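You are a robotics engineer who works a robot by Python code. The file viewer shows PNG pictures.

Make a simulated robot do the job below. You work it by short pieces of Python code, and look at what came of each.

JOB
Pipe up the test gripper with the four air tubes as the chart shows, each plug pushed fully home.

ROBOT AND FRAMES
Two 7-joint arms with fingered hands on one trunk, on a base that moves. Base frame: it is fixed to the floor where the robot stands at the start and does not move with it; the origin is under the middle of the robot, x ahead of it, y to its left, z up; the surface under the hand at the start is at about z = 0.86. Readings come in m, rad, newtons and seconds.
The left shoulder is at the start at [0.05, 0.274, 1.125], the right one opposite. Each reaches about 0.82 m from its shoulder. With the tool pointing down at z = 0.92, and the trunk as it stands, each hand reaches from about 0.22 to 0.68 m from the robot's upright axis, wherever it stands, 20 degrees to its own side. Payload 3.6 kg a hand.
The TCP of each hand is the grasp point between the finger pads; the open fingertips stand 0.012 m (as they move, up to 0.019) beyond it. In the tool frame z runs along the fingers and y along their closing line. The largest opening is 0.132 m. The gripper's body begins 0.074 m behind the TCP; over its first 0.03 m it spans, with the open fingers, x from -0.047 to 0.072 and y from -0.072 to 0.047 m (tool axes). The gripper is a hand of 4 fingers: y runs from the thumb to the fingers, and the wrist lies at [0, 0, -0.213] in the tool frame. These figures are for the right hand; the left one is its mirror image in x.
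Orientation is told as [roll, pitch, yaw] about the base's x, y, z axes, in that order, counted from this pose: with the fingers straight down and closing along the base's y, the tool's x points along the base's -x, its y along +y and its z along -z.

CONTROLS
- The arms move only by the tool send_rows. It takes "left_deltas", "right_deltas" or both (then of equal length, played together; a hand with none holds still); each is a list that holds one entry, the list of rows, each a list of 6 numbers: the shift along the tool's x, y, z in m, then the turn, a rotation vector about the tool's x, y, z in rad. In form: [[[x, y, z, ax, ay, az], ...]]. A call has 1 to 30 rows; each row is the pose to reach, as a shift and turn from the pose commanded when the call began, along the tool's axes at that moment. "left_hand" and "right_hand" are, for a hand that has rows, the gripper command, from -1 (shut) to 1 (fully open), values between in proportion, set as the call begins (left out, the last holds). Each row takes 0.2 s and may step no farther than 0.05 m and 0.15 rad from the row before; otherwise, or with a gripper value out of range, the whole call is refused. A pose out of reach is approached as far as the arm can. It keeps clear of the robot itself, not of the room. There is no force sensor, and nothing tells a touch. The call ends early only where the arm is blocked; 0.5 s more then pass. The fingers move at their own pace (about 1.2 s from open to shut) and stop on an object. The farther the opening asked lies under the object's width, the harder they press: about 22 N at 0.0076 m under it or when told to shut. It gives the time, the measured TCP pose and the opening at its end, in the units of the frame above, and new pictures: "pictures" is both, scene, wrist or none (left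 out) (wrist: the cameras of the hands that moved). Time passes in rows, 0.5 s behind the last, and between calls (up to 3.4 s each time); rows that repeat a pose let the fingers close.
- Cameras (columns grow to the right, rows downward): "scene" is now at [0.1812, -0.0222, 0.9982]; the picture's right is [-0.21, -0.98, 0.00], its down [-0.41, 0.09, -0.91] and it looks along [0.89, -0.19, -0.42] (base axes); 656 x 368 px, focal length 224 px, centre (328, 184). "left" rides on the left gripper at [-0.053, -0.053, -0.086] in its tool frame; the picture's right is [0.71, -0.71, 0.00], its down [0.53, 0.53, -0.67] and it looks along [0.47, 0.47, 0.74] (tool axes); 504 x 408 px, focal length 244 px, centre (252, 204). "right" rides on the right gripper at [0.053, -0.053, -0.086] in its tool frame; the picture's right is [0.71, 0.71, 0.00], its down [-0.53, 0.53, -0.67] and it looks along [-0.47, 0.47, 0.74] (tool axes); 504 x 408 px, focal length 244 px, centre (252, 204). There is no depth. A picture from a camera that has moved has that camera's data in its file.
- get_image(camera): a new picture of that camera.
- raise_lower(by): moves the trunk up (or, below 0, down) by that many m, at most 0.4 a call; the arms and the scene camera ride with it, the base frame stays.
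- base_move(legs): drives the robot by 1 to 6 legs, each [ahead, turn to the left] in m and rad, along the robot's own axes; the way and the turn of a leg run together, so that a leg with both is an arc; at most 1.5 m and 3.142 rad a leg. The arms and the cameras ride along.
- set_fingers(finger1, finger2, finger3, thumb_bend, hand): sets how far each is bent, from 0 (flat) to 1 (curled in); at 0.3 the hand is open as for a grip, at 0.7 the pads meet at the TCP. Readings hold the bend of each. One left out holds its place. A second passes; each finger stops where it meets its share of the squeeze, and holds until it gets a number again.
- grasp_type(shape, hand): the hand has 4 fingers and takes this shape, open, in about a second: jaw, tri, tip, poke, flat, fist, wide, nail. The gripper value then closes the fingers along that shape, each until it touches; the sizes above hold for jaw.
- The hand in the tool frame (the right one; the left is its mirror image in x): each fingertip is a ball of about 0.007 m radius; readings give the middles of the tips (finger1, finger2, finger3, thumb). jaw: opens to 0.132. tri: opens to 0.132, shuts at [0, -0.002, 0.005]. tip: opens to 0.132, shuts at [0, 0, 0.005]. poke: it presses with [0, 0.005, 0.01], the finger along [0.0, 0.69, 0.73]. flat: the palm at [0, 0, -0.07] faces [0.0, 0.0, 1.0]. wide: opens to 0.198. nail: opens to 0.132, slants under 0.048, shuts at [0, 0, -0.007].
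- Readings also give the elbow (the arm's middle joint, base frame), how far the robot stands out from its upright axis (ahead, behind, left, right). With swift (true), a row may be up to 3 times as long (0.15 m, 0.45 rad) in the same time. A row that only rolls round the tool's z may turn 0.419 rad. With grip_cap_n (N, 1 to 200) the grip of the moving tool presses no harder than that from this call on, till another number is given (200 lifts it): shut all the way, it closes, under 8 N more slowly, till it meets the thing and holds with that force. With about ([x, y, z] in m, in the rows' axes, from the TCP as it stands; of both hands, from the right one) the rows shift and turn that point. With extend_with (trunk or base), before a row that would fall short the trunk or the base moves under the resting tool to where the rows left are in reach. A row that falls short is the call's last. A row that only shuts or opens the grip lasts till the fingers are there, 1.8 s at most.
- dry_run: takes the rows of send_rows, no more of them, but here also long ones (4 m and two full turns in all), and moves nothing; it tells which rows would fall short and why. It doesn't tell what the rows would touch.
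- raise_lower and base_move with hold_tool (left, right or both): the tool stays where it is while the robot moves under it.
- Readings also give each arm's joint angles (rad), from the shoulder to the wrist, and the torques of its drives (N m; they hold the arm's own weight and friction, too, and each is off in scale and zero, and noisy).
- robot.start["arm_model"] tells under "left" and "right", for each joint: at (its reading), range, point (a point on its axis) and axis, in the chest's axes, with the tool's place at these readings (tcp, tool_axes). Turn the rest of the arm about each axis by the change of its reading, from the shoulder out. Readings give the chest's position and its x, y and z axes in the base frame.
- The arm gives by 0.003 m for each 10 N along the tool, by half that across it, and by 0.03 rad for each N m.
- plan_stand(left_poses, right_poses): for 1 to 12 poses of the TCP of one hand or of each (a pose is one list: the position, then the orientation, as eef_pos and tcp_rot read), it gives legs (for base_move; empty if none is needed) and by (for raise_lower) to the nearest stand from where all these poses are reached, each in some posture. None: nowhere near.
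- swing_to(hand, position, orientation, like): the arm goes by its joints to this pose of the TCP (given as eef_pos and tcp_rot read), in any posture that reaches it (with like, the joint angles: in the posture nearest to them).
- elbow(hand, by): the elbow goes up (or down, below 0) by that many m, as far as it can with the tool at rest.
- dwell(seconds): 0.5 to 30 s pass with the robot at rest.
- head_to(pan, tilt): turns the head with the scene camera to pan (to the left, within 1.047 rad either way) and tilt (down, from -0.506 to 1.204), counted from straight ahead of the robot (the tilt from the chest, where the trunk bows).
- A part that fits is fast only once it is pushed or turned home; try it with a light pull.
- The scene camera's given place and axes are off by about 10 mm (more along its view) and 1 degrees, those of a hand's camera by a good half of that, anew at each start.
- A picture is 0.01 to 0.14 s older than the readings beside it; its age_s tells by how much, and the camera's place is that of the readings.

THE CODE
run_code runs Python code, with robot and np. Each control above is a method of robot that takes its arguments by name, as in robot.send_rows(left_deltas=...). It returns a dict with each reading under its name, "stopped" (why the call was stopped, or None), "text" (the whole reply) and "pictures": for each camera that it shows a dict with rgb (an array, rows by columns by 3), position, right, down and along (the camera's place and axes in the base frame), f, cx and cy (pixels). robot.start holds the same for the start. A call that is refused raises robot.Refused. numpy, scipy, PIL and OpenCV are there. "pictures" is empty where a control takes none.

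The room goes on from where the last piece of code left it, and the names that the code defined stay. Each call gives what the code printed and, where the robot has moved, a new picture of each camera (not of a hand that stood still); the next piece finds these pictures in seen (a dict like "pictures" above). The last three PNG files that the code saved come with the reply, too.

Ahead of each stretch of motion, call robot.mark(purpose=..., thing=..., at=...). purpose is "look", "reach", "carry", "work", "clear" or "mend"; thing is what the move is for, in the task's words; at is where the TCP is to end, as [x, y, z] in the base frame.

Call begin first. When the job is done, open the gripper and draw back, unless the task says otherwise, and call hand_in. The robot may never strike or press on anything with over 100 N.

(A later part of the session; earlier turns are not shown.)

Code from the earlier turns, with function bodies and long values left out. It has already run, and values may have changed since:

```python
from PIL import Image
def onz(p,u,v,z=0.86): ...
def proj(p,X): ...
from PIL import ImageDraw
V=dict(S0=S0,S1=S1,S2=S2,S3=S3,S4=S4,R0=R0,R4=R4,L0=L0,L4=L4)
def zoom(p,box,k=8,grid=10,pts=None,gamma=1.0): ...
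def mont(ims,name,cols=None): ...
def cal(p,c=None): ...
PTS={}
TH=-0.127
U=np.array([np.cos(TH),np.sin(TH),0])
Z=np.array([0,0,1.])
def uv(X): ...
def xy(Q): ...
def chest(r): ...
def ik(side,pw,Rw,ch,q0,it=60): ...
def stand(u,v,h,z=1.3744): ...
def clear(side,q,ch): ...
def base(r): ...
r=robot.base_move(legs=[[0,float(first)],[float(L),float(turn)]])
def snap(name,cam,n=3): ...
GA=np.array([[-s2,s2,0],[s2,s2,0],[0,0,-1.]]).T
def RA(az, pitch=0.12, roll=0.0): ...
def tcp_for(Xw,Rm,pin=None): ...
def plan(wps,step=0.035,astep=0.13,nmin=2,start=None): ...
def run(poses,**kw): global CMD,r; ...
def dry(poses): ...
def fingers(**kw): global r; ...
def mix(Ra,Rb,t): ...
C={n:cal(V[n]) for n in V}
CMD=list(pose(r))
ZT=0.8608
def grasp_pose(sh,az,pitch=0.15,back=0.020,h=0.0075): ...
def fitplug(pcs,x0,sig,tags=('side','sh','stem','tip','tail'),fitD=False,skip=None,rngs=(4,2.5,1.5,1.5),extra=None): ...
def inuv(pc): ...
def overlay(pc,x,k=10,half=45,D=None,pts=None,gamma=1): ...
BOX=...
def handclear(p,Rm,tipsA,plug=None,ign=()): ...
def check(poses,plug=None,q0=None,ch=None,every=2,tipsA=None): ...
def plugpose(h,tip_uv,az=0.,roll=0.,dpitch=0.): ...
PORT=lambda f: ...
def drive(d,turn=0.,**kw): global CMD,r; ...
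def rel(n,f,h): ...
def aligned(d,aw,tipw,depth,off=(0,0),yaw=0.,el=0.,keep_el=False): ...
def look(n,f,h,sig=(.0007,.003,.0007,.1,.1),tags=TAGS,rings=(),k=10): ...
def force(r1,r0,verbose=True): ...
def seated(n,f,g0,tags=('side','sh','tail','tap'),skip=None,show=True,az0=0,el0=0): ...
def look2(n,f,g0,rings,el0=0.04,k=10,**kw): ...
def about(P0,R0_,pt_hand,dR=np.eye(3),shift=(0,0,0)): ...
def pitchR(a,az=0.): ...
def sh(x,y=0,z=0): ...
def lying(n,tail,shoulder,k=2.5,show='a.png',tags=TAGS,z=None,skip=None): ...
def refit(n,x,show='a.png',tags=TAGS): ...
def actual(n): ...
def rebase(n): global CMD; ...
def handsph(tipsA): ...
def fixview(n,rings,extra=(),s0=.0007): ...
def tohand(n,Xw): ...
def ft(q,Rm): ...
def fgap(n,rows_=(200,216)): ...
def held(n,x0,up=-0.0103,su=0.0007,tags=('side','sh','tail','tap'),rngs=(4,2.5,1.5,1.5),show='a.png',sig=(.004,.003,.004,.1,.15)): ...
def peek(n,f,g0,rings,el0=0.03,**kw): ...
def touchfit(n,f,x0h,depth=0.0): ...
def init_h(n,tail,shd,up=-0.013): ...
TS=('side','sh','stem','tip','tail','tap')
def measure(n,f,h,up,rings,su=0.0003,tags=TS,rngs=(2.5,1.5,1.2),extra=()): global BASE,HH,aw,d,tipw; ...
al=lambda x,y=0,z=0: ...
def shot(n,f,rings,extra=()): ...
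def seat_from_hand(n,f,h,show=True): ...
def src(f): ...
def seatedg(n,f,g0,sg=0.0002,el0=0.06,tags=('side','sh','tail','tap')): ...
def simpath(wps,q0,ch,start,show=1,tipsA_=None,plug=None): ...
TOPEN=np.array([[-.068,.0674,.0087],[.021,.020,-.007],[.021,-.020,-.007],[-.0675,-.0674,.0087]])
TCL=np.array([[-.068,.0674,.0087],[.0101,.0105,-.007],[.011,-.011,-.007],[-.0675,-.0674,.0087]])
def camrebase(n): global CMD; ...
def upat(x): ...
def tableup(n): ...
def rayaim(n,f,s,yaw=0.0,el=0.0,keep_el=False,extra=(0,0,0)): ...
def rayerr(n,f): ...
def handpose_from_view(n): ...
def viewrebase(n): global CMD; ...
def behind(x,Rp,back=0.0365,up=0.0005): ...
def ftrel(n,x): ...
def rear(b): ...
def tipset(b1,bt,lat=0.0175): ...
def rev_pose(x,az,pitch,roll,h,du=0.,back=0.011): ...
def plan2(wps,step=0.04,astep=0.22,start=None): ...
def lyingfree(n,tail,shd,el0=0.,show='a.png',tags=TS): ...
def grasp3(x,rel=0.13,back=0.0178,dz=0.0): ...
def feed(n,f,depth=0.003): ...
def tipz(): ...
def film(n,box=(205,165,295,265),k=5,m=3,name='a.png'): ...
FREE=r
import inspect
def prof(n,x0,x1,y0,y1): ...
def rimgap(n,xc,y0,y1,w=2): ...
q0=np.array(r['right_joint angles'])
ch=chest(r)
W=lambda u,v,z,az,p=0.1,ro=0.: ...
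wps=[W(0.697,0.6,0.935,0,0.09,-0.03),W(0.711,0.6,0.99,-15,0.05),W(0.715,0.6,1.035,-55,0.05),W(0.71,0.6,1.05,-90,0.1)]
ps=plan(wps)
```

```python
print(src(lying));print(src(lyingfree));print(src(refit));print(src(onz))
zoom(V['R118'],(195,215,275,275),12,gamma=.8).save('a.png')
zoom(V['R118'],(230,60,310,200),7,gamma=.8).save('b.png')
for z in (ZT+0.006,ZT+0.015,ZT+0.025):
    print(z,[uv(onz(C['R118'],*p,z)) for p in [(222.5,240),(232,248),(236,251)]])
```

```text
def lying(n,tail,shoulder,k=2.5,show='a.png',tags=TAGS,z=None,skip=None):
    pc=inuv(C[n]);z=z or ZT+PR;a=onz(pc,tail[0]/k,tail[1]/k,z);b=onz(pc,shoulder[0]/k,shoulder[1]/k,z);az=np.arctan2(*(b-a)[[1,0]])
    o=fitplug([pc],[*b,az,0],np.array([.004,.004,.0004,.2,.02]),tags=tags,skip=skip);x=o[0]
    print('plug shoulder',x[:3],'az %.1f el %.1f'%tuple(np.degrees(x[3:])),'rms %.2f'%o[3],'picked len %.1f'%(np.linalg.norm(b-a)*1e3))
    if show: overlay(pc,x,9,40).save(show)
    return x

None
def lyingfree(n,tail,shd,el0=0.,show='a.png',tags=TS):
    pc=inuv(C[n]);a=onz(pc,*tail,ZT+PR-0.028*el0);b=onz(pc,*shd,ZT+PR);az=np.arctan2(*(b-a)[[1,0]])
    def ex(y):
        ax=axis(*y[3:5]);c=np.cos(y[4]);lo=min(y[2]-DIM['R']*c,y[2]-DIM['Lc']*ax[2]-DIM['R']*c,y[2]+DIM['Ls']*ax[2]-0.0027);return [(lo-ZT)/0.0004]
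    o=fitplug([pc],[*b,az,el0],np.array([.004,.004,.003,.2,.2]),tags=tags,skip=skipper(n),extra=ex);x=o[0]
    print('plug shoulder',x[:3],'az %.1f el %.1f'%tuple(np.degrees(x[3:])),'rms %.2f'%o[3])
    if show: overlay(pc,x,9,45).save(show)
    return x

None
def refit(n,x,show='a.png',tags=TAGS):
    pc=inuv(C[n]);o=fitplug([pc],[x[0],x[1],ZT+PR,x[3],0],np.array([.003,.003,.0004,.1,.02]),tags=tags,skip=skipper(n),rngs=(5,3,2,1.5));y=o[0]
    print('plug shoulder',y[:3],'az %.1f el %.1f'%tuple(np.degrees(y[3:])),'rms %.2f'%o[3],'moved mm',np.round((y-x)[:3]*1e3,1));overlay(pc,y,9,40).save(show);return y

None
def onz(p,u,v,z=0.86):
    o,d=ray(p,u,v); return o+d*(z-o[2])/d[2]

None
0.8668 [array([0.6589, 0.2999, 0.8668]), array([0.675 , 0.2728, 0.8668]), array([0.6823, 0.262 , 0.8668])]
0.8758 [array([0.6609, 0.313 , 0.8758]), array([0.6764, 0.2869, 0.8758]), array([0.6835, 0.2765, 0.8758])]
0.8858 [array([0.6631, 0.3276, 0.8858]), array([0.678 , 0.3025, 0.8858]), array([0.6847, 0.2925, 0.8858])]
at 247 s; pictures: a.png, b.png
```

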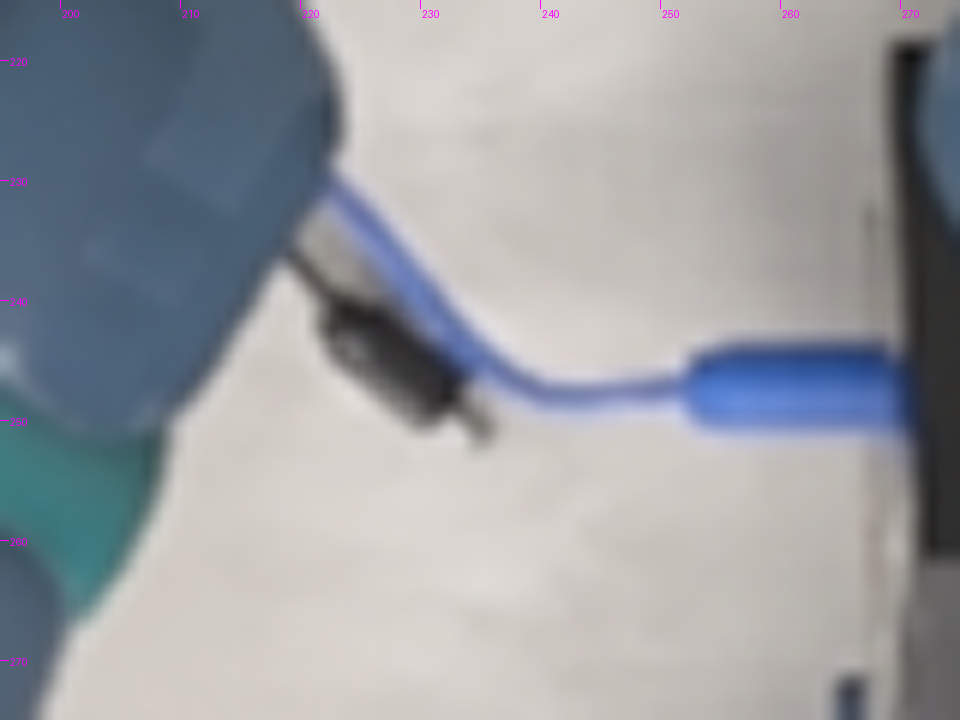

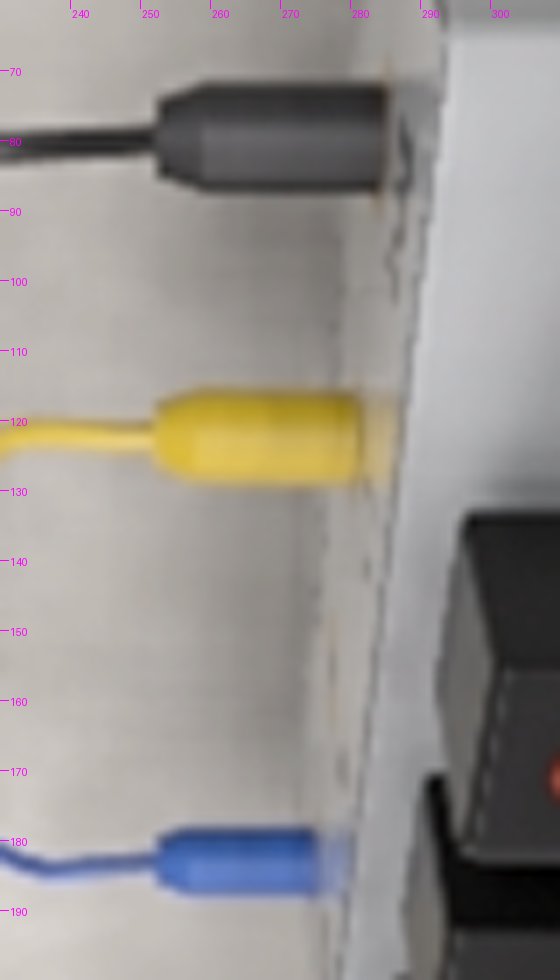

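```python
robot.mark(purpose='reach',thing='second plug of the black tube',at=xy(np.array([0.712,0.37,1.05])).tolist())
drive(-0.23)
snap('R119','right',4);C['R119']=cal(V['R119'])
Image.fromarray(V['R119']['rgb']).resize((1260,1020),Image.BICUBIC).save('a.png')
```

```text
base [0.1073 0.1045 1.533 ]
t 249.6 stopped None tcp [0.7058 0.3668 1.0479] err mm [0. 0. 0.] rot [0. 0. 0.]
  q [ 0.25   1.73  -0.798  1.744  1.663 -1.1    2.454] elbow [0.7006 0.1412 1.4159] chest z 1.38 chart/wall clr [ 0.089 30.     0.124]
  tau [6.43, 13.11, 5.62, -0.8, 0.0, -0.13, 0.04] bend [0.07, 0.57, 0.57, 0.24]
at 250 s; pictures: scene, right, left, a.png
```

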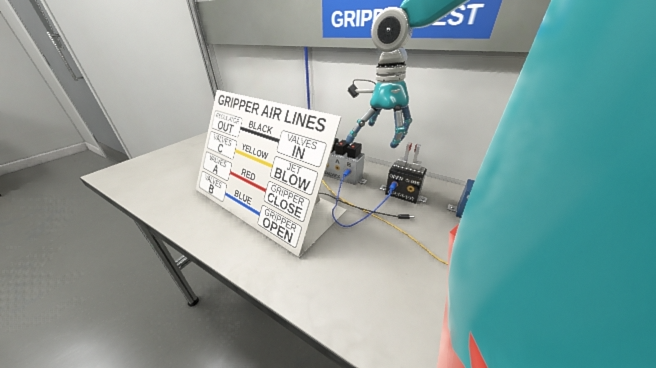

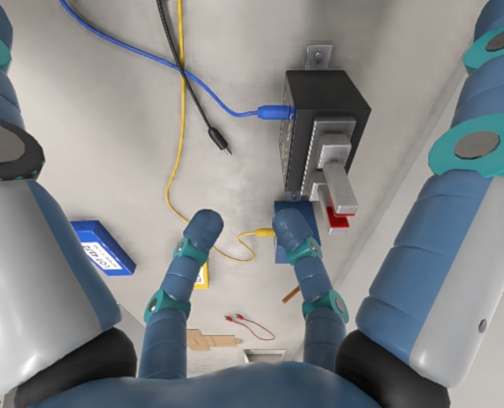

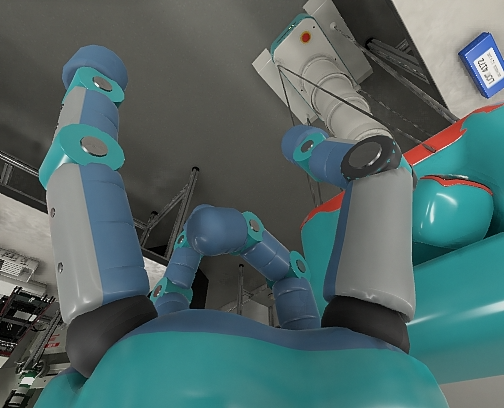

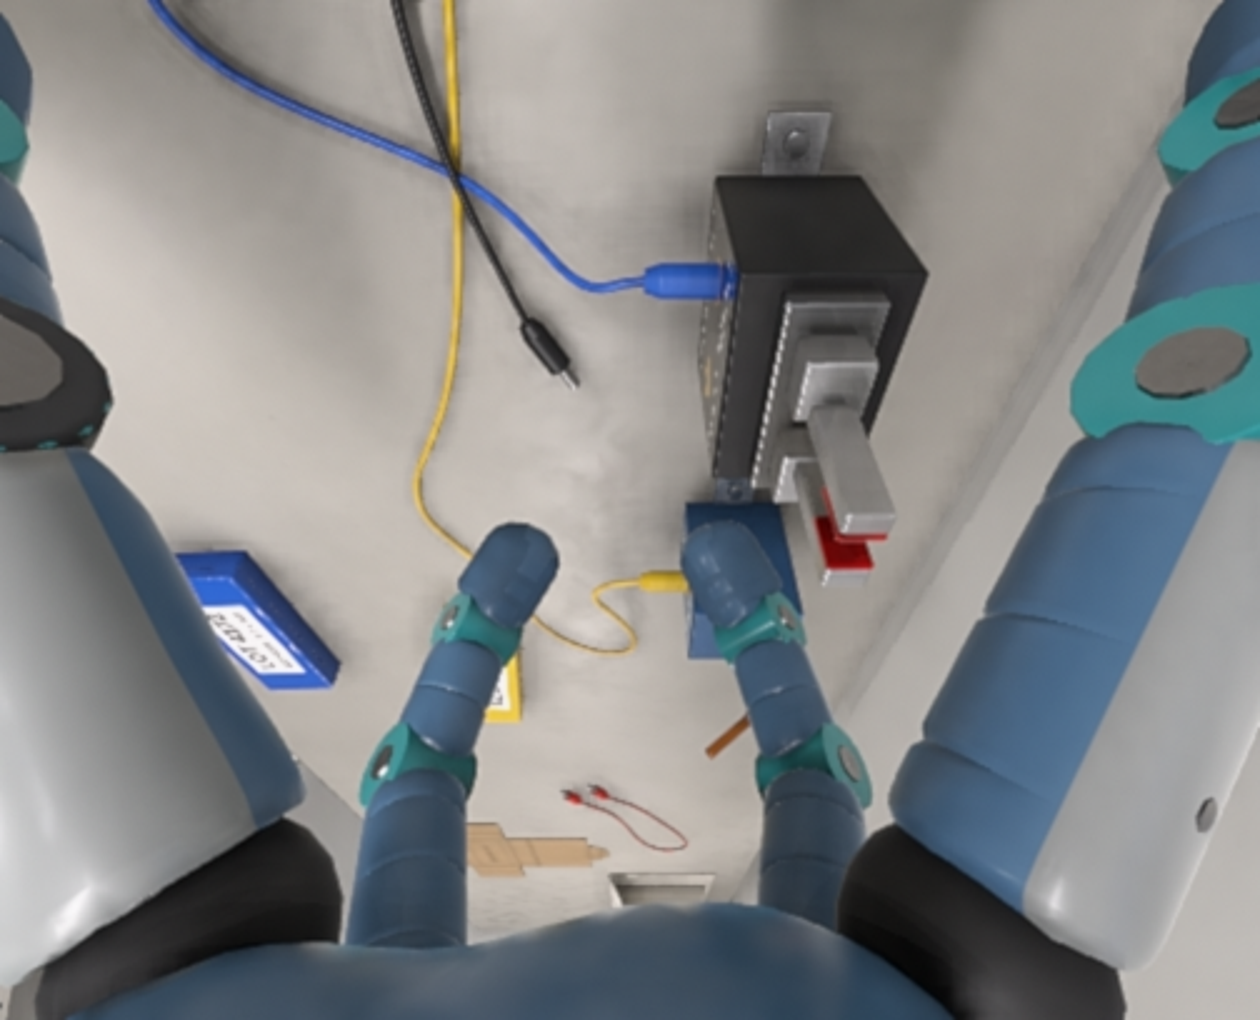

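```python
snap('S119','scene',4);C['S119']=cal(V['S119'])
x=lyingfree('R119',(211,129.5),(224.5,147.3),el0=-0.05)
pcs=[inuv(C['R119']),inuv(C['R118'])]
o=fitplug(pcs,x,np.array([.004,.004,.004,.2,.2]),tags=TS,rngs=(2,1.5,1.2));print(o[0],o[2],o[3])
xb=o[0]
mont([overlay(pcs[0],xb,12,25),overlay(pcs[1],xb,12,25)],'a.png')
zoom(V['S119'],(330,160,440,240),9,pts=proj(C['S119'],[PTS['OPEN'],PTS['CLOSE'],xy(xb[:3])])).save('b.png')
zoom(V['R119'],(230,60,330,200),7,pts=proj(C['R119'],[PTS['OPEN'],PTS['OPEN']-0.028*U,PTS['CLOSE']])).save('c.png')
```

```text
plug shoulder [0.672  0.2734 0.867 ] az -58.7 el -3.1 rms 0.55
[ 0.6724  0.2717  0.8651 -0.9742  0.0216] [0.0002 0.0005 0.0005 0.0149 0.0199] 0.4553676911544359
at 250 s; pictures: a.png, b.png, c.png
```

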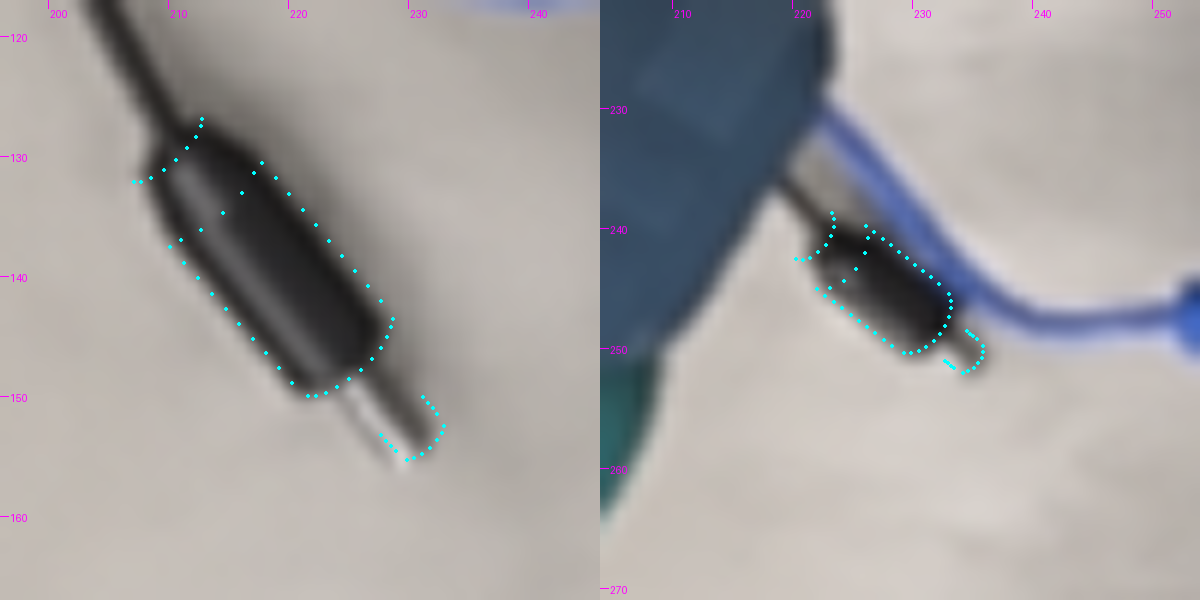

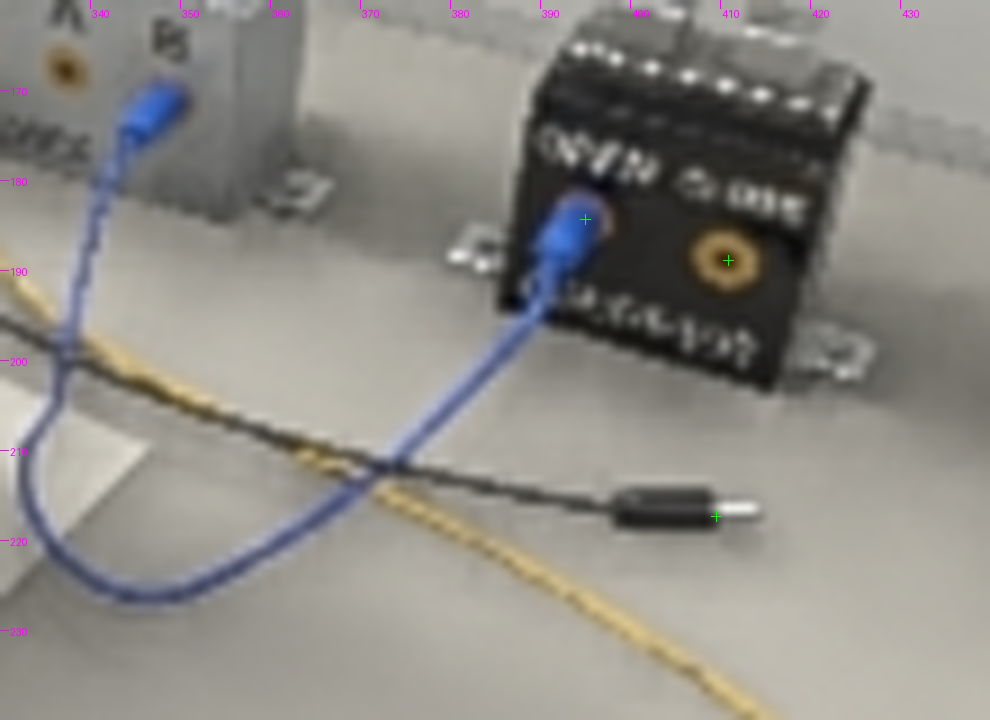

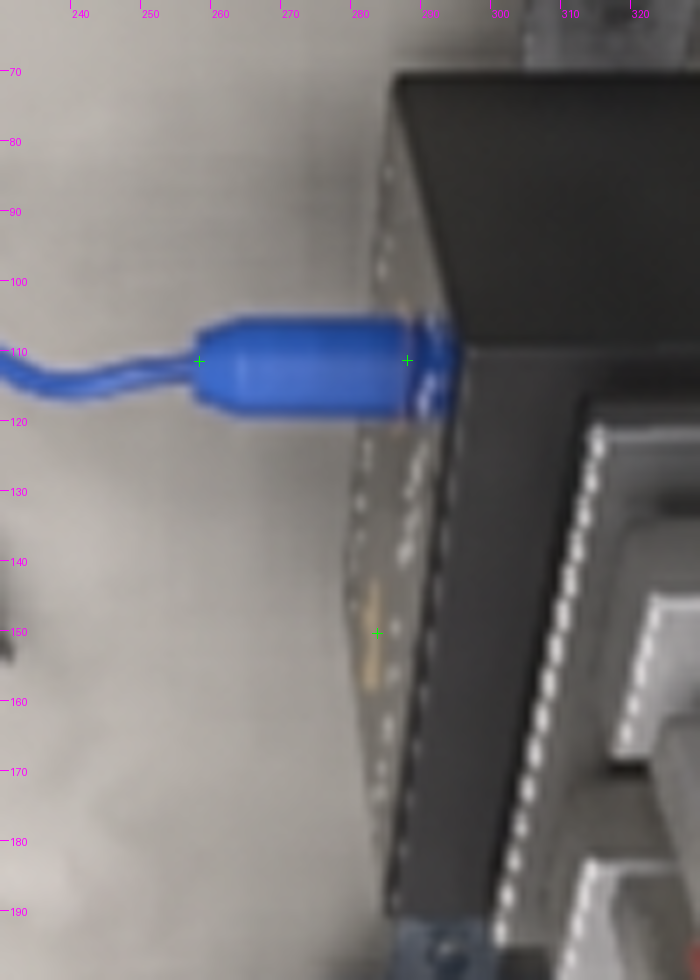

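```python
for f in ('OPEN','B','C','IN','BLOW'):
    Pp=PORT(f);BOX['p'+f]=([0.712,Pp[1]-0.0063,0.898],[0.7414,Pp[1]+0.0063,0.911])
xb2=x.copy();xb2[3]=np.radians(-57.5);xb2[4]=0
g=grasp_pose(xb2[:2],xb2[3],0.12,back=0.0178,h=0.008);hv=(g[0]+Z*0.025,g[1])
print(uv(g[0]),handclear(*g,TOPEN,ign=('table',)),handclear(*g,TOPEN))
q0=np.array(r['right_joint angles']);ch=chest(r)
mid=(xy(np.array([0.668,0.305,0.985])),mix(CMD[1],g[1],0.7))
q,ps=simpath([mid,hv],q0,ch,CMD,tipsA_=TOPEN)
check(ps,tipsA=TOPEN)
S,L=handsph(TOPEN);Q=uv(g[0]+S[:,:3]@(g[1]@GA).T)
for l,q_,s in zip(L,Q,S[:,3]):
    if q_[2]<0.93: print(l,np.round(q_,3),s)
zoom(V['R118'],(170,150,240,230),10,gamma=.8).save('a.png')
```

```text
[0.6551 0.3    0.8722] [(31.3, 'pOPEN', 'k1'), (32.6, 'grip', 'k1'), (55.4, 'slide', 'k1')] [(-0.5, 'table', 'f1'), (31.3, 'pOPEN', 'k1'), (32.6, 'grip', 'k1')]
ok True n 7 q [ 0.11  1.45 -0.97  1.77  1.16 -0.89  2.23] elbow [0.7  0.14 1.32] arm 60 lim 0.57 (32.5, 'grip', 'k1')
0  [ 0.21  1.75 -0.82  1.8   1.63 -1.04  2.43] [0.7  0.14 1.42] arm 86(31) [(37.6, 'jaws', 'f1'), (65.4, 'slide', 'f1')]
2  [ 0.12  1.75 -0.88  1.93  1.46 -0.91  2.36] [0.7  0.13 1.42] arm 60(31) [(41.0, 'jaws', 'k1'), (53.6, 'slide', 'f1')]
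4  [ 0.1   1.6  -0.93  1.89  1.27 -0.9   2.3 ] [0.7  0.13 1.37] arm 71(31) [(42.1, 'grip', 'f1'), (43.6, 'slide', 'k1')]
6  [ 0.11  1.45 -0.97  1.77  1.16 -0.89  2.23] [0.7  0.14 1.32] arm 81(23) [(24.5, 'table', 'f1'), (32.6, 'grip', 'k1')]
f0 [0.675 0.394 0.873] 0.0075
f0 [0.673 0.39  0.881] 0.007699999999999999
f0 [0.672 0.385 0.89 ] 0.007899999999999999
f0 [0.67  0.381 0.899] 0.0081
f0 [0.668 0.376 0.907] 0.0083
f0 [0.667 0.372 0.916] 0.0085
k0 [0.667 0.372 0.916] 0.0088
k0 [0.664 0.364 0.923] 0.0088
k0 [0.662 0.356 0.93 ] 0.0088
f1 [0.684 0.292 0.868] 0.0075
f1 [0.687 0.292 0.876] 0.007699999999999999
f1 [0.69  0.292 0.885] 0.007899999999999999
f1 [0.694 0.292 0.893] 0.0081
f1 [0.697 0.292 0.902] 0.0083
f1 [0.701 0.292 0.911] 0.0085
k1 [0.701 0.292 0.911] 0.0088
k1 [0.696 0.294 0.92 ] 0.0088
f2 [0.65  0.271 0.868] 0.0075
f2 [0.649 0.268 0.876] 0.007699999999999999
f2 [0.647 0.265 0.885] 0.007899999999999999
f2 [0.646 0.261 0.893] 0.0081
f2 [0.645 0.258 0.902] 0.0083
f2 [0.643 0.255 0.911] 0.0085
k2 [0.643 0.255 0.911] 0.0088
k2 [0.643 0.26  0.92 ] 0.0088
f3 [0.562 0.321 0.873] 0.0075
f3 [0.566 0.321 0.881] 0.007699999999999999
f3 [0.571 0.321 0.89 ] 0.007899999999999999
f3 [0.576 0.32  0.899] 0.0081
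f3 [0.58  0.32  0.907] 0.0083
f3 [0.585 0.32  0.916] 0.0085
k3 [0.585 0.32  0.916] 0.0088
k3 [0.593 0.318 0.923] 0.0088
k3 [0.602 0.317 0.93 ] 0.0088
at 250 s; pictures: a.png
```

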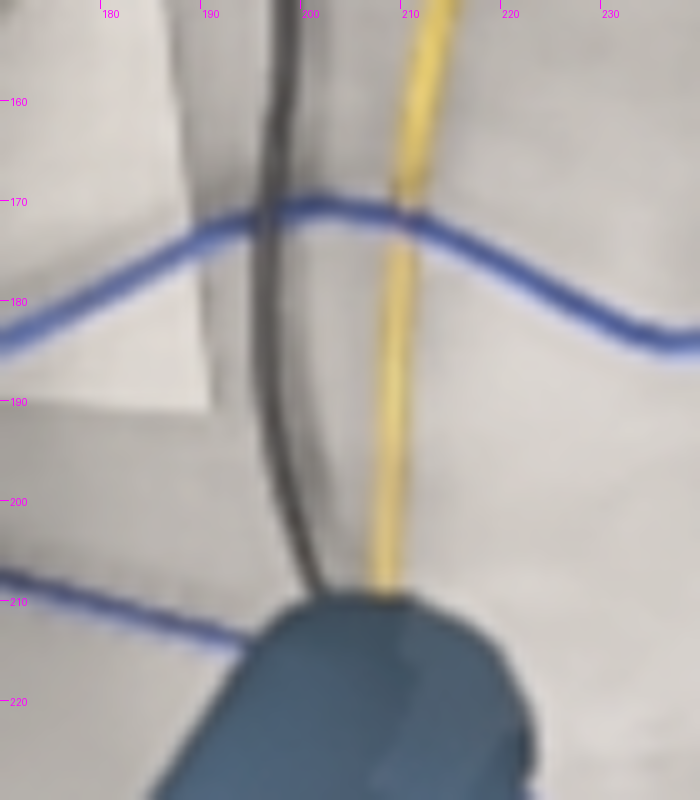

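```python
robot.mark(purpose='reach',thing='second plug of the black tube',at=g[0].tolist())
run(ps)
snap('R120','right',5);C['R120']=cal(V['R120'])
xb3=refit('R120',xb2,tags=TS)
camrebase('R120')
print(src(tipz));tipz(r) if 'r' in inspect.signature(tipz).parameters else None
```

```text
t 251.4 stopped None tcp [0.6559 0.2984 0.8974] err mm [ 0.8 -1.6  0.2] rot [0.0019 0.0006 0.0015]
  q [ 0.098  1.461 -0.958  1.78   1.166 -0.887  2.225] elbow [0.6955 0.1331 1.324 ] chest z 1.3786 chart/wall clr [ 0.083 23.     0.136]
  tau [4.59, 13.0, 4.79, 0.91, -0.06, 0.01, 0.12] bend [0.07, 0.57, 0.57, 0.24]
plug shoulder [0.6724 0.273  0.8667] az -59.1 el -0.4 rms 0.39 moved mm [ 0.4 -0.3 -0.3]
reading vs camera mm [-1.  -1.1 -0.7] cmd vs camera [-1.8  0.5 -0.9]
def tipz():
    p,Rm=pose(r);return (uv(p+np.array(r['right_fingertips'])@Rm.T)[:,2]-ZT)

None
at 251 s; pictures: scene, right, a.png
```

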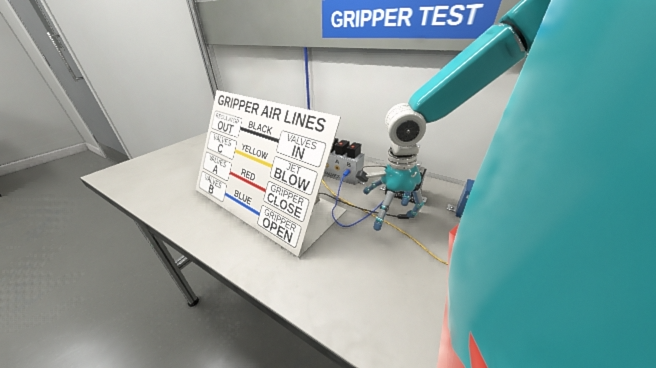

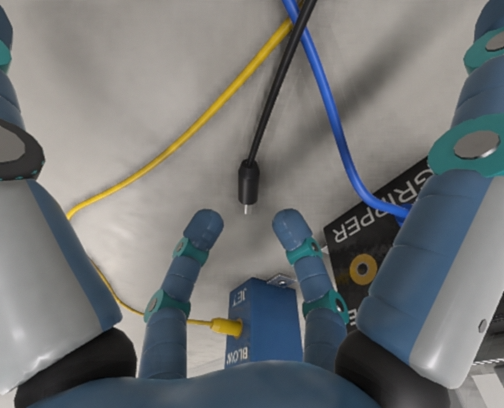

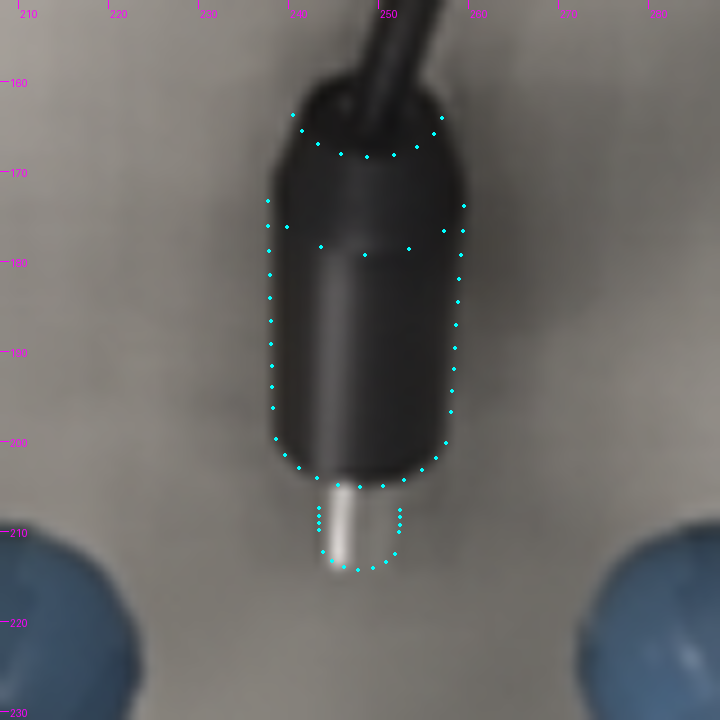

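```python
chO=stand(0.112,0.47,1.54,z=1.378)
print(chest(r),stand(*base(r),z=1.378))
qO=np.array([ 0.204,1.429,-0.902,1.529,1.443,-0.897,0.895])
for el in (0.0,0.04,0.08,0.12,0.16):
  for roll in (0.0,0.1):
    hh=np.array([0.030,0,-0.0105+0.019*el,0,el])
    p,Rm=plugpose(hh,PORT('OUT')+[0.007,0,0],roll=roll)
    q,ok=ik('right',p,Rm,chO,qO);c=clear('right',q,chO)
    p2,Rm2=plugpose(hh,PORT('OUT')+[-0.011,0,0.008],roll=roll);q2,ok=ik('right',p2,Rm2,chO,qO);c2=clear('right',q2,chO)
    print(el,roll,ok,'arm %.0f %.0f'%(c[0]*1e3,c2[0]*1e3),handclear(p,Rm,TCL),handclear(p2,Rm2,TCL)[:2])
```

```text
(array([0.1199, 0.0882, 1.3786]), array([[ 0.1639, -0.9865,  0.0002],
       [ 0.9865,  0.1639,  0.0006],
       [-0.0006,  0.0001,  1.    ]])) (array([0.1197, 0.0901, 1.378 ]), array([[ 0.0378, -0.9993,  0.    ],
       [ 0.9993,  0.0378,  0.    ],
       [ 0.    ,  0.    ,  1.    ]]))
0.0 0.0 True arm 13 7 [(-3.0, 'knob', 'palm'), (3.0, 'reg', 'k2'), (16.7, 'chart', 'cam')] [(9.8, 'chart', 'cam'), (12.9, 'knob', 'palm')]
0.0 0.1 True arm 22 17 [(-4.2, 'knob', 'palm'), (2.9, 'reg', 'k2'), (25.3, 'chart', 'cam')] [(12.5, 'knob', 'palm'), (17.9, 'chart', 'f0')]
0.04 0.0 True arm 17 9 [(-4.1, 'knob', 'palm'), (1.3, 'reg', 'k2'), (20.2, 'chart', 'cam')] [(9.5, 'knob', 'palm'), (11.5, 'chart', 'cam')]
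0.04 0.1 True arm 25 19 [(-5.4, 'knob', 'palm'), (1.3, 'reg', 'k2'), (28.5, 'chart', 'cam')] [(9.1, 'knob', 'palm'), (19.6, 'chart', 'f0')]
0.08 0.0 True arm 20 11 [(-5.2, 'knob', 'palm'), (-0.3, 'reg', 'k2'), (24.0, 'chart', 'cam')] [(6.3, 'knob', 'palm'), (14.1, 'chart', 'cam')]
0.08 0.1 True arm 28 21 [(-6.4, 'knob', 'palm'), (-0.3, 'reg', 'k2'), (30.5, 'chart', 'f0')] [(5.9, 'knob', 'palm'), (18.2, 'reg', 'k2')]
0.12 0.0 True arm 24 14 [(-6.4, 'knob', 'palm'), (-1.9, 'reg', 'k2'), (28.1, 'chart', 'cam')] [(3.3, 'knob', 'palm'), (17.2, 'chart', 'cam')]
0.12 0.1 True arm 32 23 [(-7.6, 'knob', 'palm'), (-1.9, 'reg', 'k2'), (31.7, 'chart', 'f0')] [(2.8, 'knob', 'palm'), (16.6, 'reg', 'k2')]
0.16 0.0 True arm 28 17 [(-7.8, 'knob', 'palm'), (-3.3, 'reg', 'k2'), (32.5, 'chart', 'cam')] [(0.7, 'knob', 'palm'), (15.5, 'reg', 'k2')]
0.16 0.1 True arm 36 26 [(-10.8, 'knob', 'k1'), (-3.3, 'reg', 'k2'), (32.6, 'chart', 'f0')] [(-0.0, 'knob', 'palm'), (15.0, 'reg', 'k2')]
at 251 s; pictures: none, as the robot has not moved
```

```python
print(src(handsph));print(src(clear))
chO=stand(0.112,0.47,1.54+TH,z=1.378)
for el in (0.0,-0.04,-0.08,-0.12,-0.16):
  for roll in (0.0,0.12,0.24):
    hh=np.array([0.030,0,-0.0105+0.019*el,0,el])
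    p,Rm=plugpose(hh,PORT('OUT')+[0.007,0,0],roll=roll)
    q,ok=ik('right',p,Rm,chO,qO);c=clear('right',q,chO)
    p2,Rm2=plugpose(hh,PORT('OUT')+[-0.008,0,0.006],roll=roll);q2,ok=ik('right',p2,Rm2,chO,qO);c2=clear('right',q2,chO)
    print(el,roll,ok,'arm %.0f %.0f'%(c[0]*1e3,c2[0]*1e3),handclear(p,Rm,TCL),handclear(p2,Rm2,TCL)[:2])
Xr=xy(np.array([0.76,0.733,0.96]))
for n,pc in V.items():
    pcc=C.get(n) or cal(pc);dd=Xr-pcc['position'];zz=dd@pcc['along']
    if zz>0.02:
        px=proj(pcc,Xr);H,W_=pc['rgb'].shape[:2]
        if 0<px[0]<W_ and 0<px[1]<H and zz<0.6: print(n,np.round(px),'dist %.2f'%np.linalg.norm(dd),np.round(uv(pcc['position']),2))
```

```text
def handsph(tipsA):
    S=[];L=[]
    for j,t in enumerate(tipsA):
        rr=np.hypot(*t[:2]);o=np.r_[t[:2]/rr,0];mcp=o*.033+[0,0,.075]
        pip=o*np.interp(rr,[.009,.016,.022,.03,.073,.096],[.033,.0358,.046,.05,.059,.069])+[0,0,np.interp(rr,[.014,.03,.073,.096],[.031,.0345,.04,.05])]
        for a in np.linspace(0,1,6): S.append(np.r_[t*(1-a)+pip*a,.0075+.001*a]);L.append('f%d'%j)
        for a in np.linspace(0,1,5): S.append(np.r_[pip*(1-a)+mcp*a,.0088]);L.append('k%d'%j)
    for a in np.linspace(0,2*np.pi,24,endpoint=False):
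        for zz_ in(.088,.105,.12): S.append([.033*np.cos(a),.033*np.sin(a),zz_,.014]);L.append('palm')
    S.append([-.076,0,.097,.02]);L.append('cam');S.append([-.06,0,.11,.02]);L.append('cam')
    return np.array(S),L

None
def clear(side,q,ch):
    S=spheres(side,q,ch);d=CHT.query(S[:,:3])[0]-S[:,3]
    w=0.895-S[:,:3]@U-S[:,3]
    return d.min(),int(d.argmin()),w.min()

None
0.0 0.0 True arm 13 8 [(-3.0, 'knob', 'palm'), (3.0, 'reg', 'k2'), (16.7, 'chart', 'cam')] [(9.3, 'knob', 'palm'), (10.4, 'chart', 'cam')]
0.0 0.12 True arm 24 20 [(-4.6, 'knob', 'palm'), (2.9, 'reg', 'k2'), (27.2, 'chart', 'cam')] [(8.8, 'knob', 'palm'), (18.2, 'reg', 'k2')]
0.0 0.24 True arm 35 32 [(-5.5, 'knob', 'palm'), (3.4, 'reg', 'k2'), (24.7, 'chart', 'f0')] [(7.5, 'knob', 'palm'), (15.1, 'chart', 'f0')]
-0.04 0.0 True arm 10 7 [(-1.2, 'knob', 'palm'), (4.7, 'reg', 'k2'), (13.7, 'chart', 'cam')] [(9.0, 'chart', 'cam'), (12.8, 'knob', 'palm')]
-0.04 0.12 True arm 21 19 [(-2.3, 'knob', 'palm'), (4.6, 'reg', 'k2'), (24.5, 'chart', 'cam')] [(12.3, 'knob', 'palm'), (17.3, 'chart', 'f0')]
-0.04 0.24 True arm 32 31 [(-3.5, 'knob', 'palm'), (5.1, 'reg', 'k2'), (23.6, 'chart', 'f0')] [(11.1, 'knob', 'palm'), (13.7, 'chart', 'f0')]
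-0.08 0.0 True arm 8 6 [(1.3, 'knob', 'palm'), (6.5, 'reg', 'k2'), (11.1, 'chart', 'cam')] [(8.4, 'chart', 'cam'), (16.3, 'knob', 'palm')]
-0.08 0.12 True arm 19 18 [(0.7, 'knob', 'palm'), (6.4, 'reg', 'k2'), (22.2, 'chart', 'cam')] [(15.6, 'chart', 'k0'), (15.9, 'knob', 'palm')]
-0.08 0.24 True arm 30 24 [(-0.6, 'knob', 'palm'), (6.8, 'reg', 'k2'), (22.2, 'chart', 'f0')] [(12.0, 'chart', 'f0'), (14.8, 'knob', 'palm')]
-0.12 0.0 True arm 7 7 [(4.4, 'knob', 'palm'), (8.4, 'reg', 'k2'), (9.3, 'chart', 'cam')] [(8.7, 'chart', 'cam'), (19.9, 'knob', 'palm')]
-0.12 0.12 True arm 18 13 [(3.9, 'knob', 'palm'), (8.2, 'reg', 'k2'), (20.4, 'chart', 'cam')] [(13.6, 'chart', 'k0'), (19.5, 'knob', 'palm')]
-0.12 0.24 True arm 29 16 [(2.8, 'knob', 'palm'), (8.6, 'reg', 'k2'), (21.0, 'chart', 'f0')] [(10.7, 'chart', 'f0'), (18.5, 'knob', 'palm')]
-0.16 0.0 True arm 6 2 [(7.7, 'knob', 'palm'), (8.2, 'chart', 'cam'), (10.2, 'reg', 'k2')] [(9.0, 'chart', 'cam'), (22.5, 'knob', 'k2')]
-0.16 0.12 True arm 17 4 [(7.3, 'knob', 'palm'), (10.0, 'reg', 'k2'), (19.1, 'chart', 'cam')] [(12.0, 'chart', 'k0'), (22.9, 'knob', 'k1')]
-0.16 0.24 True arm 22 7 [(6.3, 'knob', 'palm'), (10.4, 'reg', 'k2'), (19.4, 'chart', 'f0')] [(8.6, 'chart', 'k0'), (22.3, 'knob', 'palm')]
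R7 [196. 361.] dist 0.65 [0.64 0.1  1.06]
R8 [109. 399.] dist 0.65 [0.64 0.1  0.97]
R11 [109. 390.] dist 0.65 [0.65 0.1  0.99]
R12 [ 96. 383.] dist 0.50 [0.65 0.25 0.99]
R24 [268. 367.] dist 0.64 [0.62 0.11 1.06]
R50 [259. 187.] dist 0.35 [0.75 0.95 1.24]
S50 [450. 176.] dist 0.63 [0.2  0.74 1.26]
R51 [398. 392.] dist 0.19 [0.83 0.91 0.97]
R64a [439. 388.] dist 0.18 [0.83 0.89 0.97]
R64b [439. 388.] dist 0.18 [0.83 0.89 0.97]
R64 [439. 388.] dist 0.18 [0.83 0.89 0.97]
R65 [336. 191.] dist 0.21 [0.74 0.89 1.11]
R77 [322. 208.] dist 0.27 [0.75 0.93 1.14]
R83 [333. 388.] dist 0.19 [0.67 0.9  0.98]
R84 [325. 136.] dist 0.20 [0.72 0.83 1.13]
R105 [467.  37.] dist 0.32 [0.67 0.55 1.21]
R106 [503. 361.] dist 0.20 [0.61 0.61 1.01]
at 251 s; pictures: none, as the robot has not moved
```

```python
def boxdraw(n,names,k=4,half=90,ctr=None):
    pc=C.get(n) or cal(V[n]);c=proj(pc,Xr if ctr is None else ctr).astype(int);I=zoom(V[n],(c[0]-half,c[1]-half,c[0]+half,c[1]+half),k,gamma=.75);dr=ImageDraw.Draw(I)
    for nm in names:
        lo,hi=BOX[nm];Pc=[(a,b,cc) for a in(lo[0],hi[0]) for b in(lo[1],hi[1]) for cc in(lo[2],hi[2])];px=(proj(pc,xy(np.array(Pc)))-c+half)*k
        for i in range(8):
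            for j in range(i):
                if bin(i^j).count('1')==1: dr.line([tuple(px[i]),tuple(px[j])],fill=(0,255,0))
    return I
mont([boxdraw('R65',['knob'],5,70),boxdraw('R84',['knob'],5,70)],'a.png')
mont([boxdraw('R77',['knob'],5,70),boxdraw('R50',['knob'],7,50)],'b.png')
```

```text
at 251 s; pictures: a.png, b.png
```

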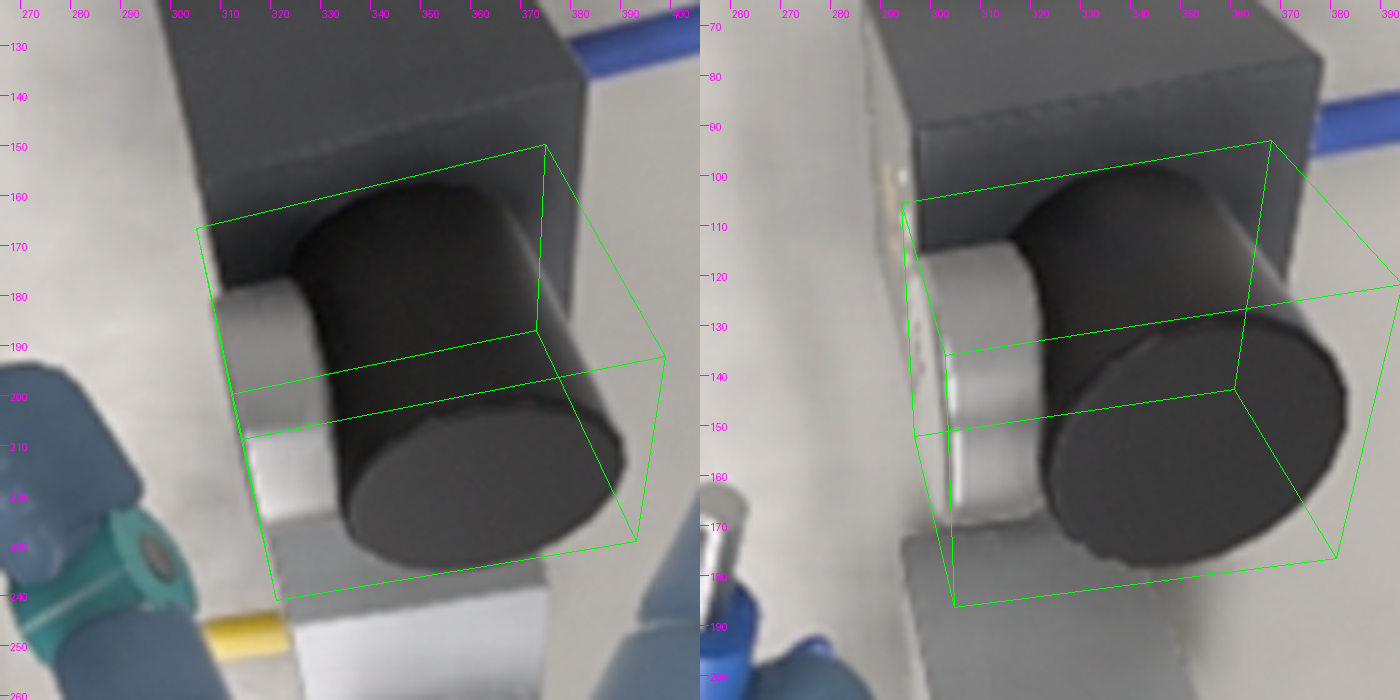

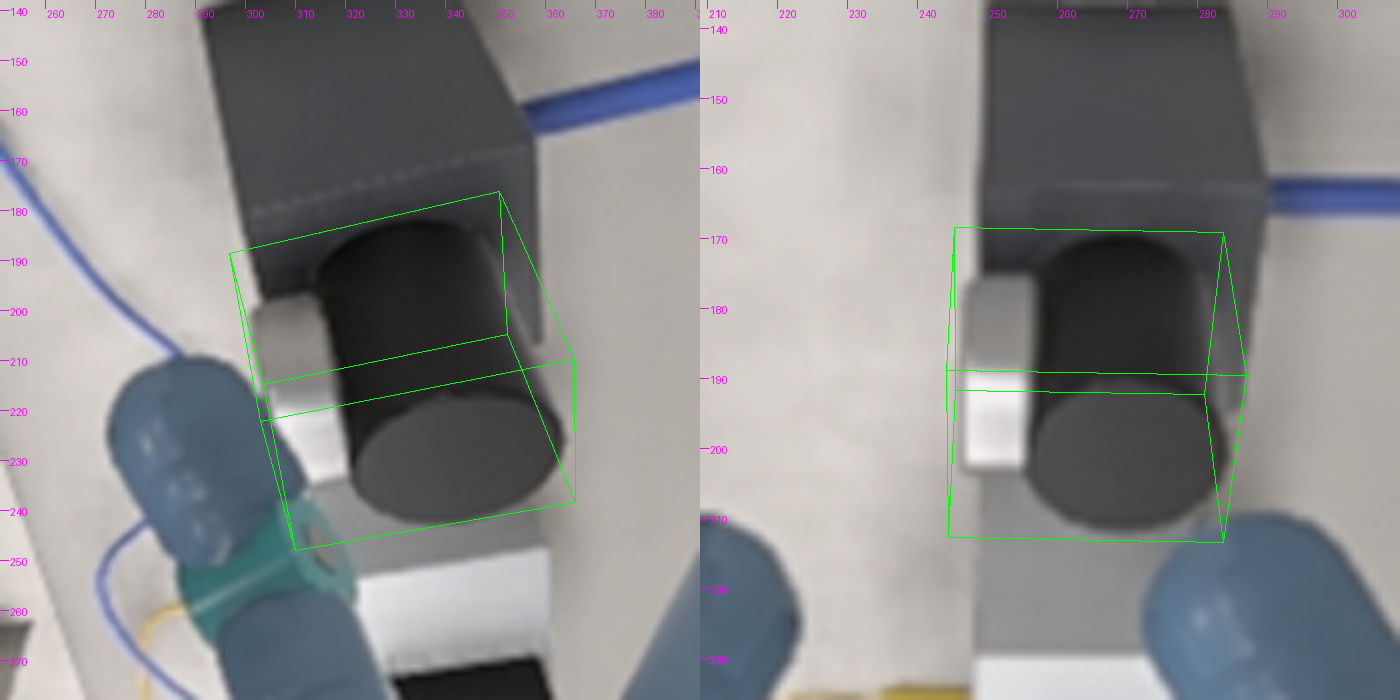

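```python
BOX['knob']=([0.7525,0.713,0.945],[0.793,0.753,0.991]);BOX['gauge']=([0.7405,0.714,0.945],[0.754,0.752,0.976]);BOX['gauge2']=([0.7405,0.721,0.945],[0.754,0.745,0.984])
g=grasp_pose(xb3[:2],xb3[3],0.13,back=0.0172,h=0.0079)
ps=plan([g],step=0.009,nmin=3);run(ps)
print('tipz',np.round(tipz()*1e3,1))
fingers(finger2=0.635,finger3=0.635)
print('tipz',np.round(tipz()*1e3,1));force(r,FREE)
film('R121')
print(tableup('R121'))
```

```text
t 252.6 stopped None tcp [0.6557 0.2988 0.8725] err mm [-0.8 -0.9  0.6] rot [0.002  0.0048 0.0058]
  q [ 0.101  1.386 -0.97   1.703  1.134 -0.888  2.234] elbow [0.6943 0.1337 1.303 ] chest z 1.3786 chart/wall clr [ 0.087 23.     0.141]
  tau [5.24, 11.94, 4.49, 1.18, -0.09, -0.08, 0.12] bend [0.07, 0.57, 0.57, 0.24]
tipz [11.6  7.7  8.7 12.1]
None [0.07, 0.63, 0.63, 0.24] tips(n,l,up) mm [[-68.0, 67.4, 8.7], [13.2, 13.2, -5.3], [12.4, -12.4, -6.9], [-67.5, -67.4, 8.7]]
tipz [11.7  8.2  6.6 12.2]
force by the hand (u,v,z) N [ 0.5 -0.6 -2.4] resid [ 0.03 -0.7  -0.2   1.02 -0.09 -0.02  0.05]
-0.007053146412317891
at 254 s; pictures: scene, right, a.png
```

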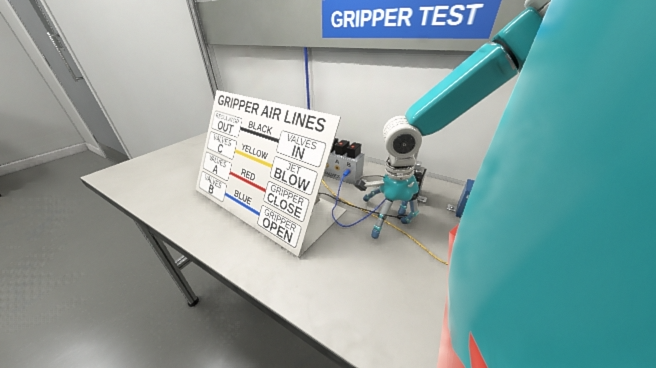

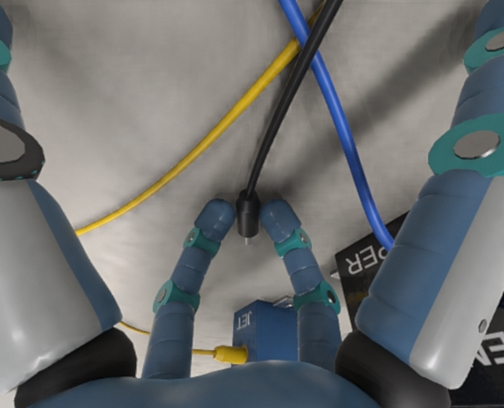

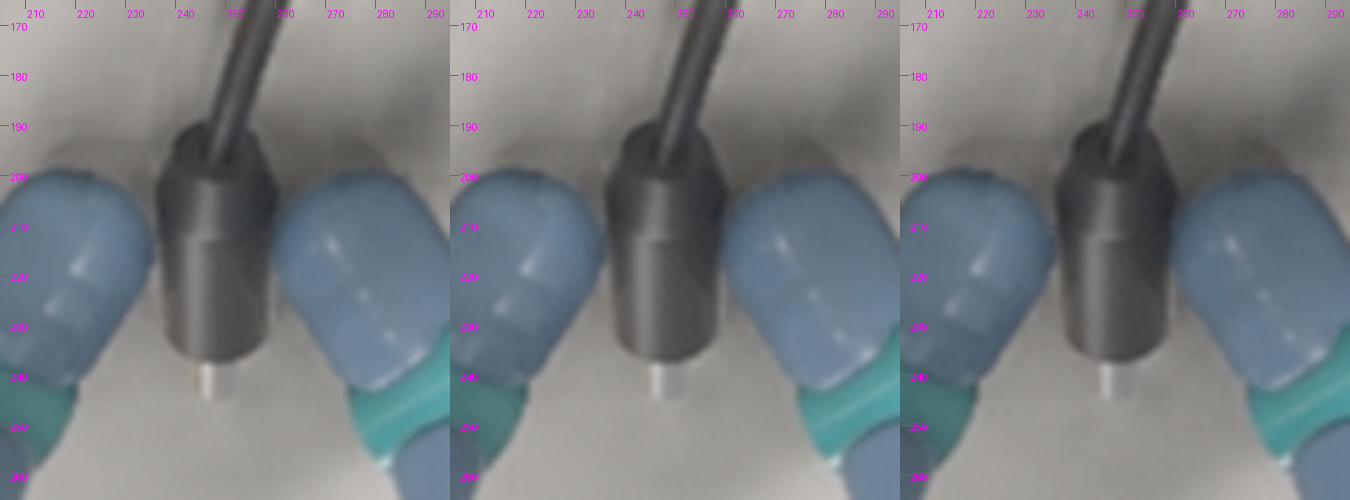

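```python
fingers(finger2=0.67,finger3=0.67)
print('tipz',np.round(tipz()*1e3,1));force(r,FREE)
film('R122')
UPT=tableup('R122');print(UPT)
```

```text
None [0.07, 0.64, 0.64, 0.24] tips(n,l,up) mm [[-68.0, 67.4, 8.7], [11.1, 10.4, -7.6], [10.8, -10.4, -7.9], [-67.5, -67.4, 8.7]]
tipz [13.6  7.6  7.3 13.8]
force by the hand (u,v,z) N [ 0.2  0.2 -6.7] resid [ 0.44 -1.29 -0.14  0.84 -0.07 -0.04 -0.  ]
-0.008430214770874042
at 255 s; pictures: scene, a.png
```

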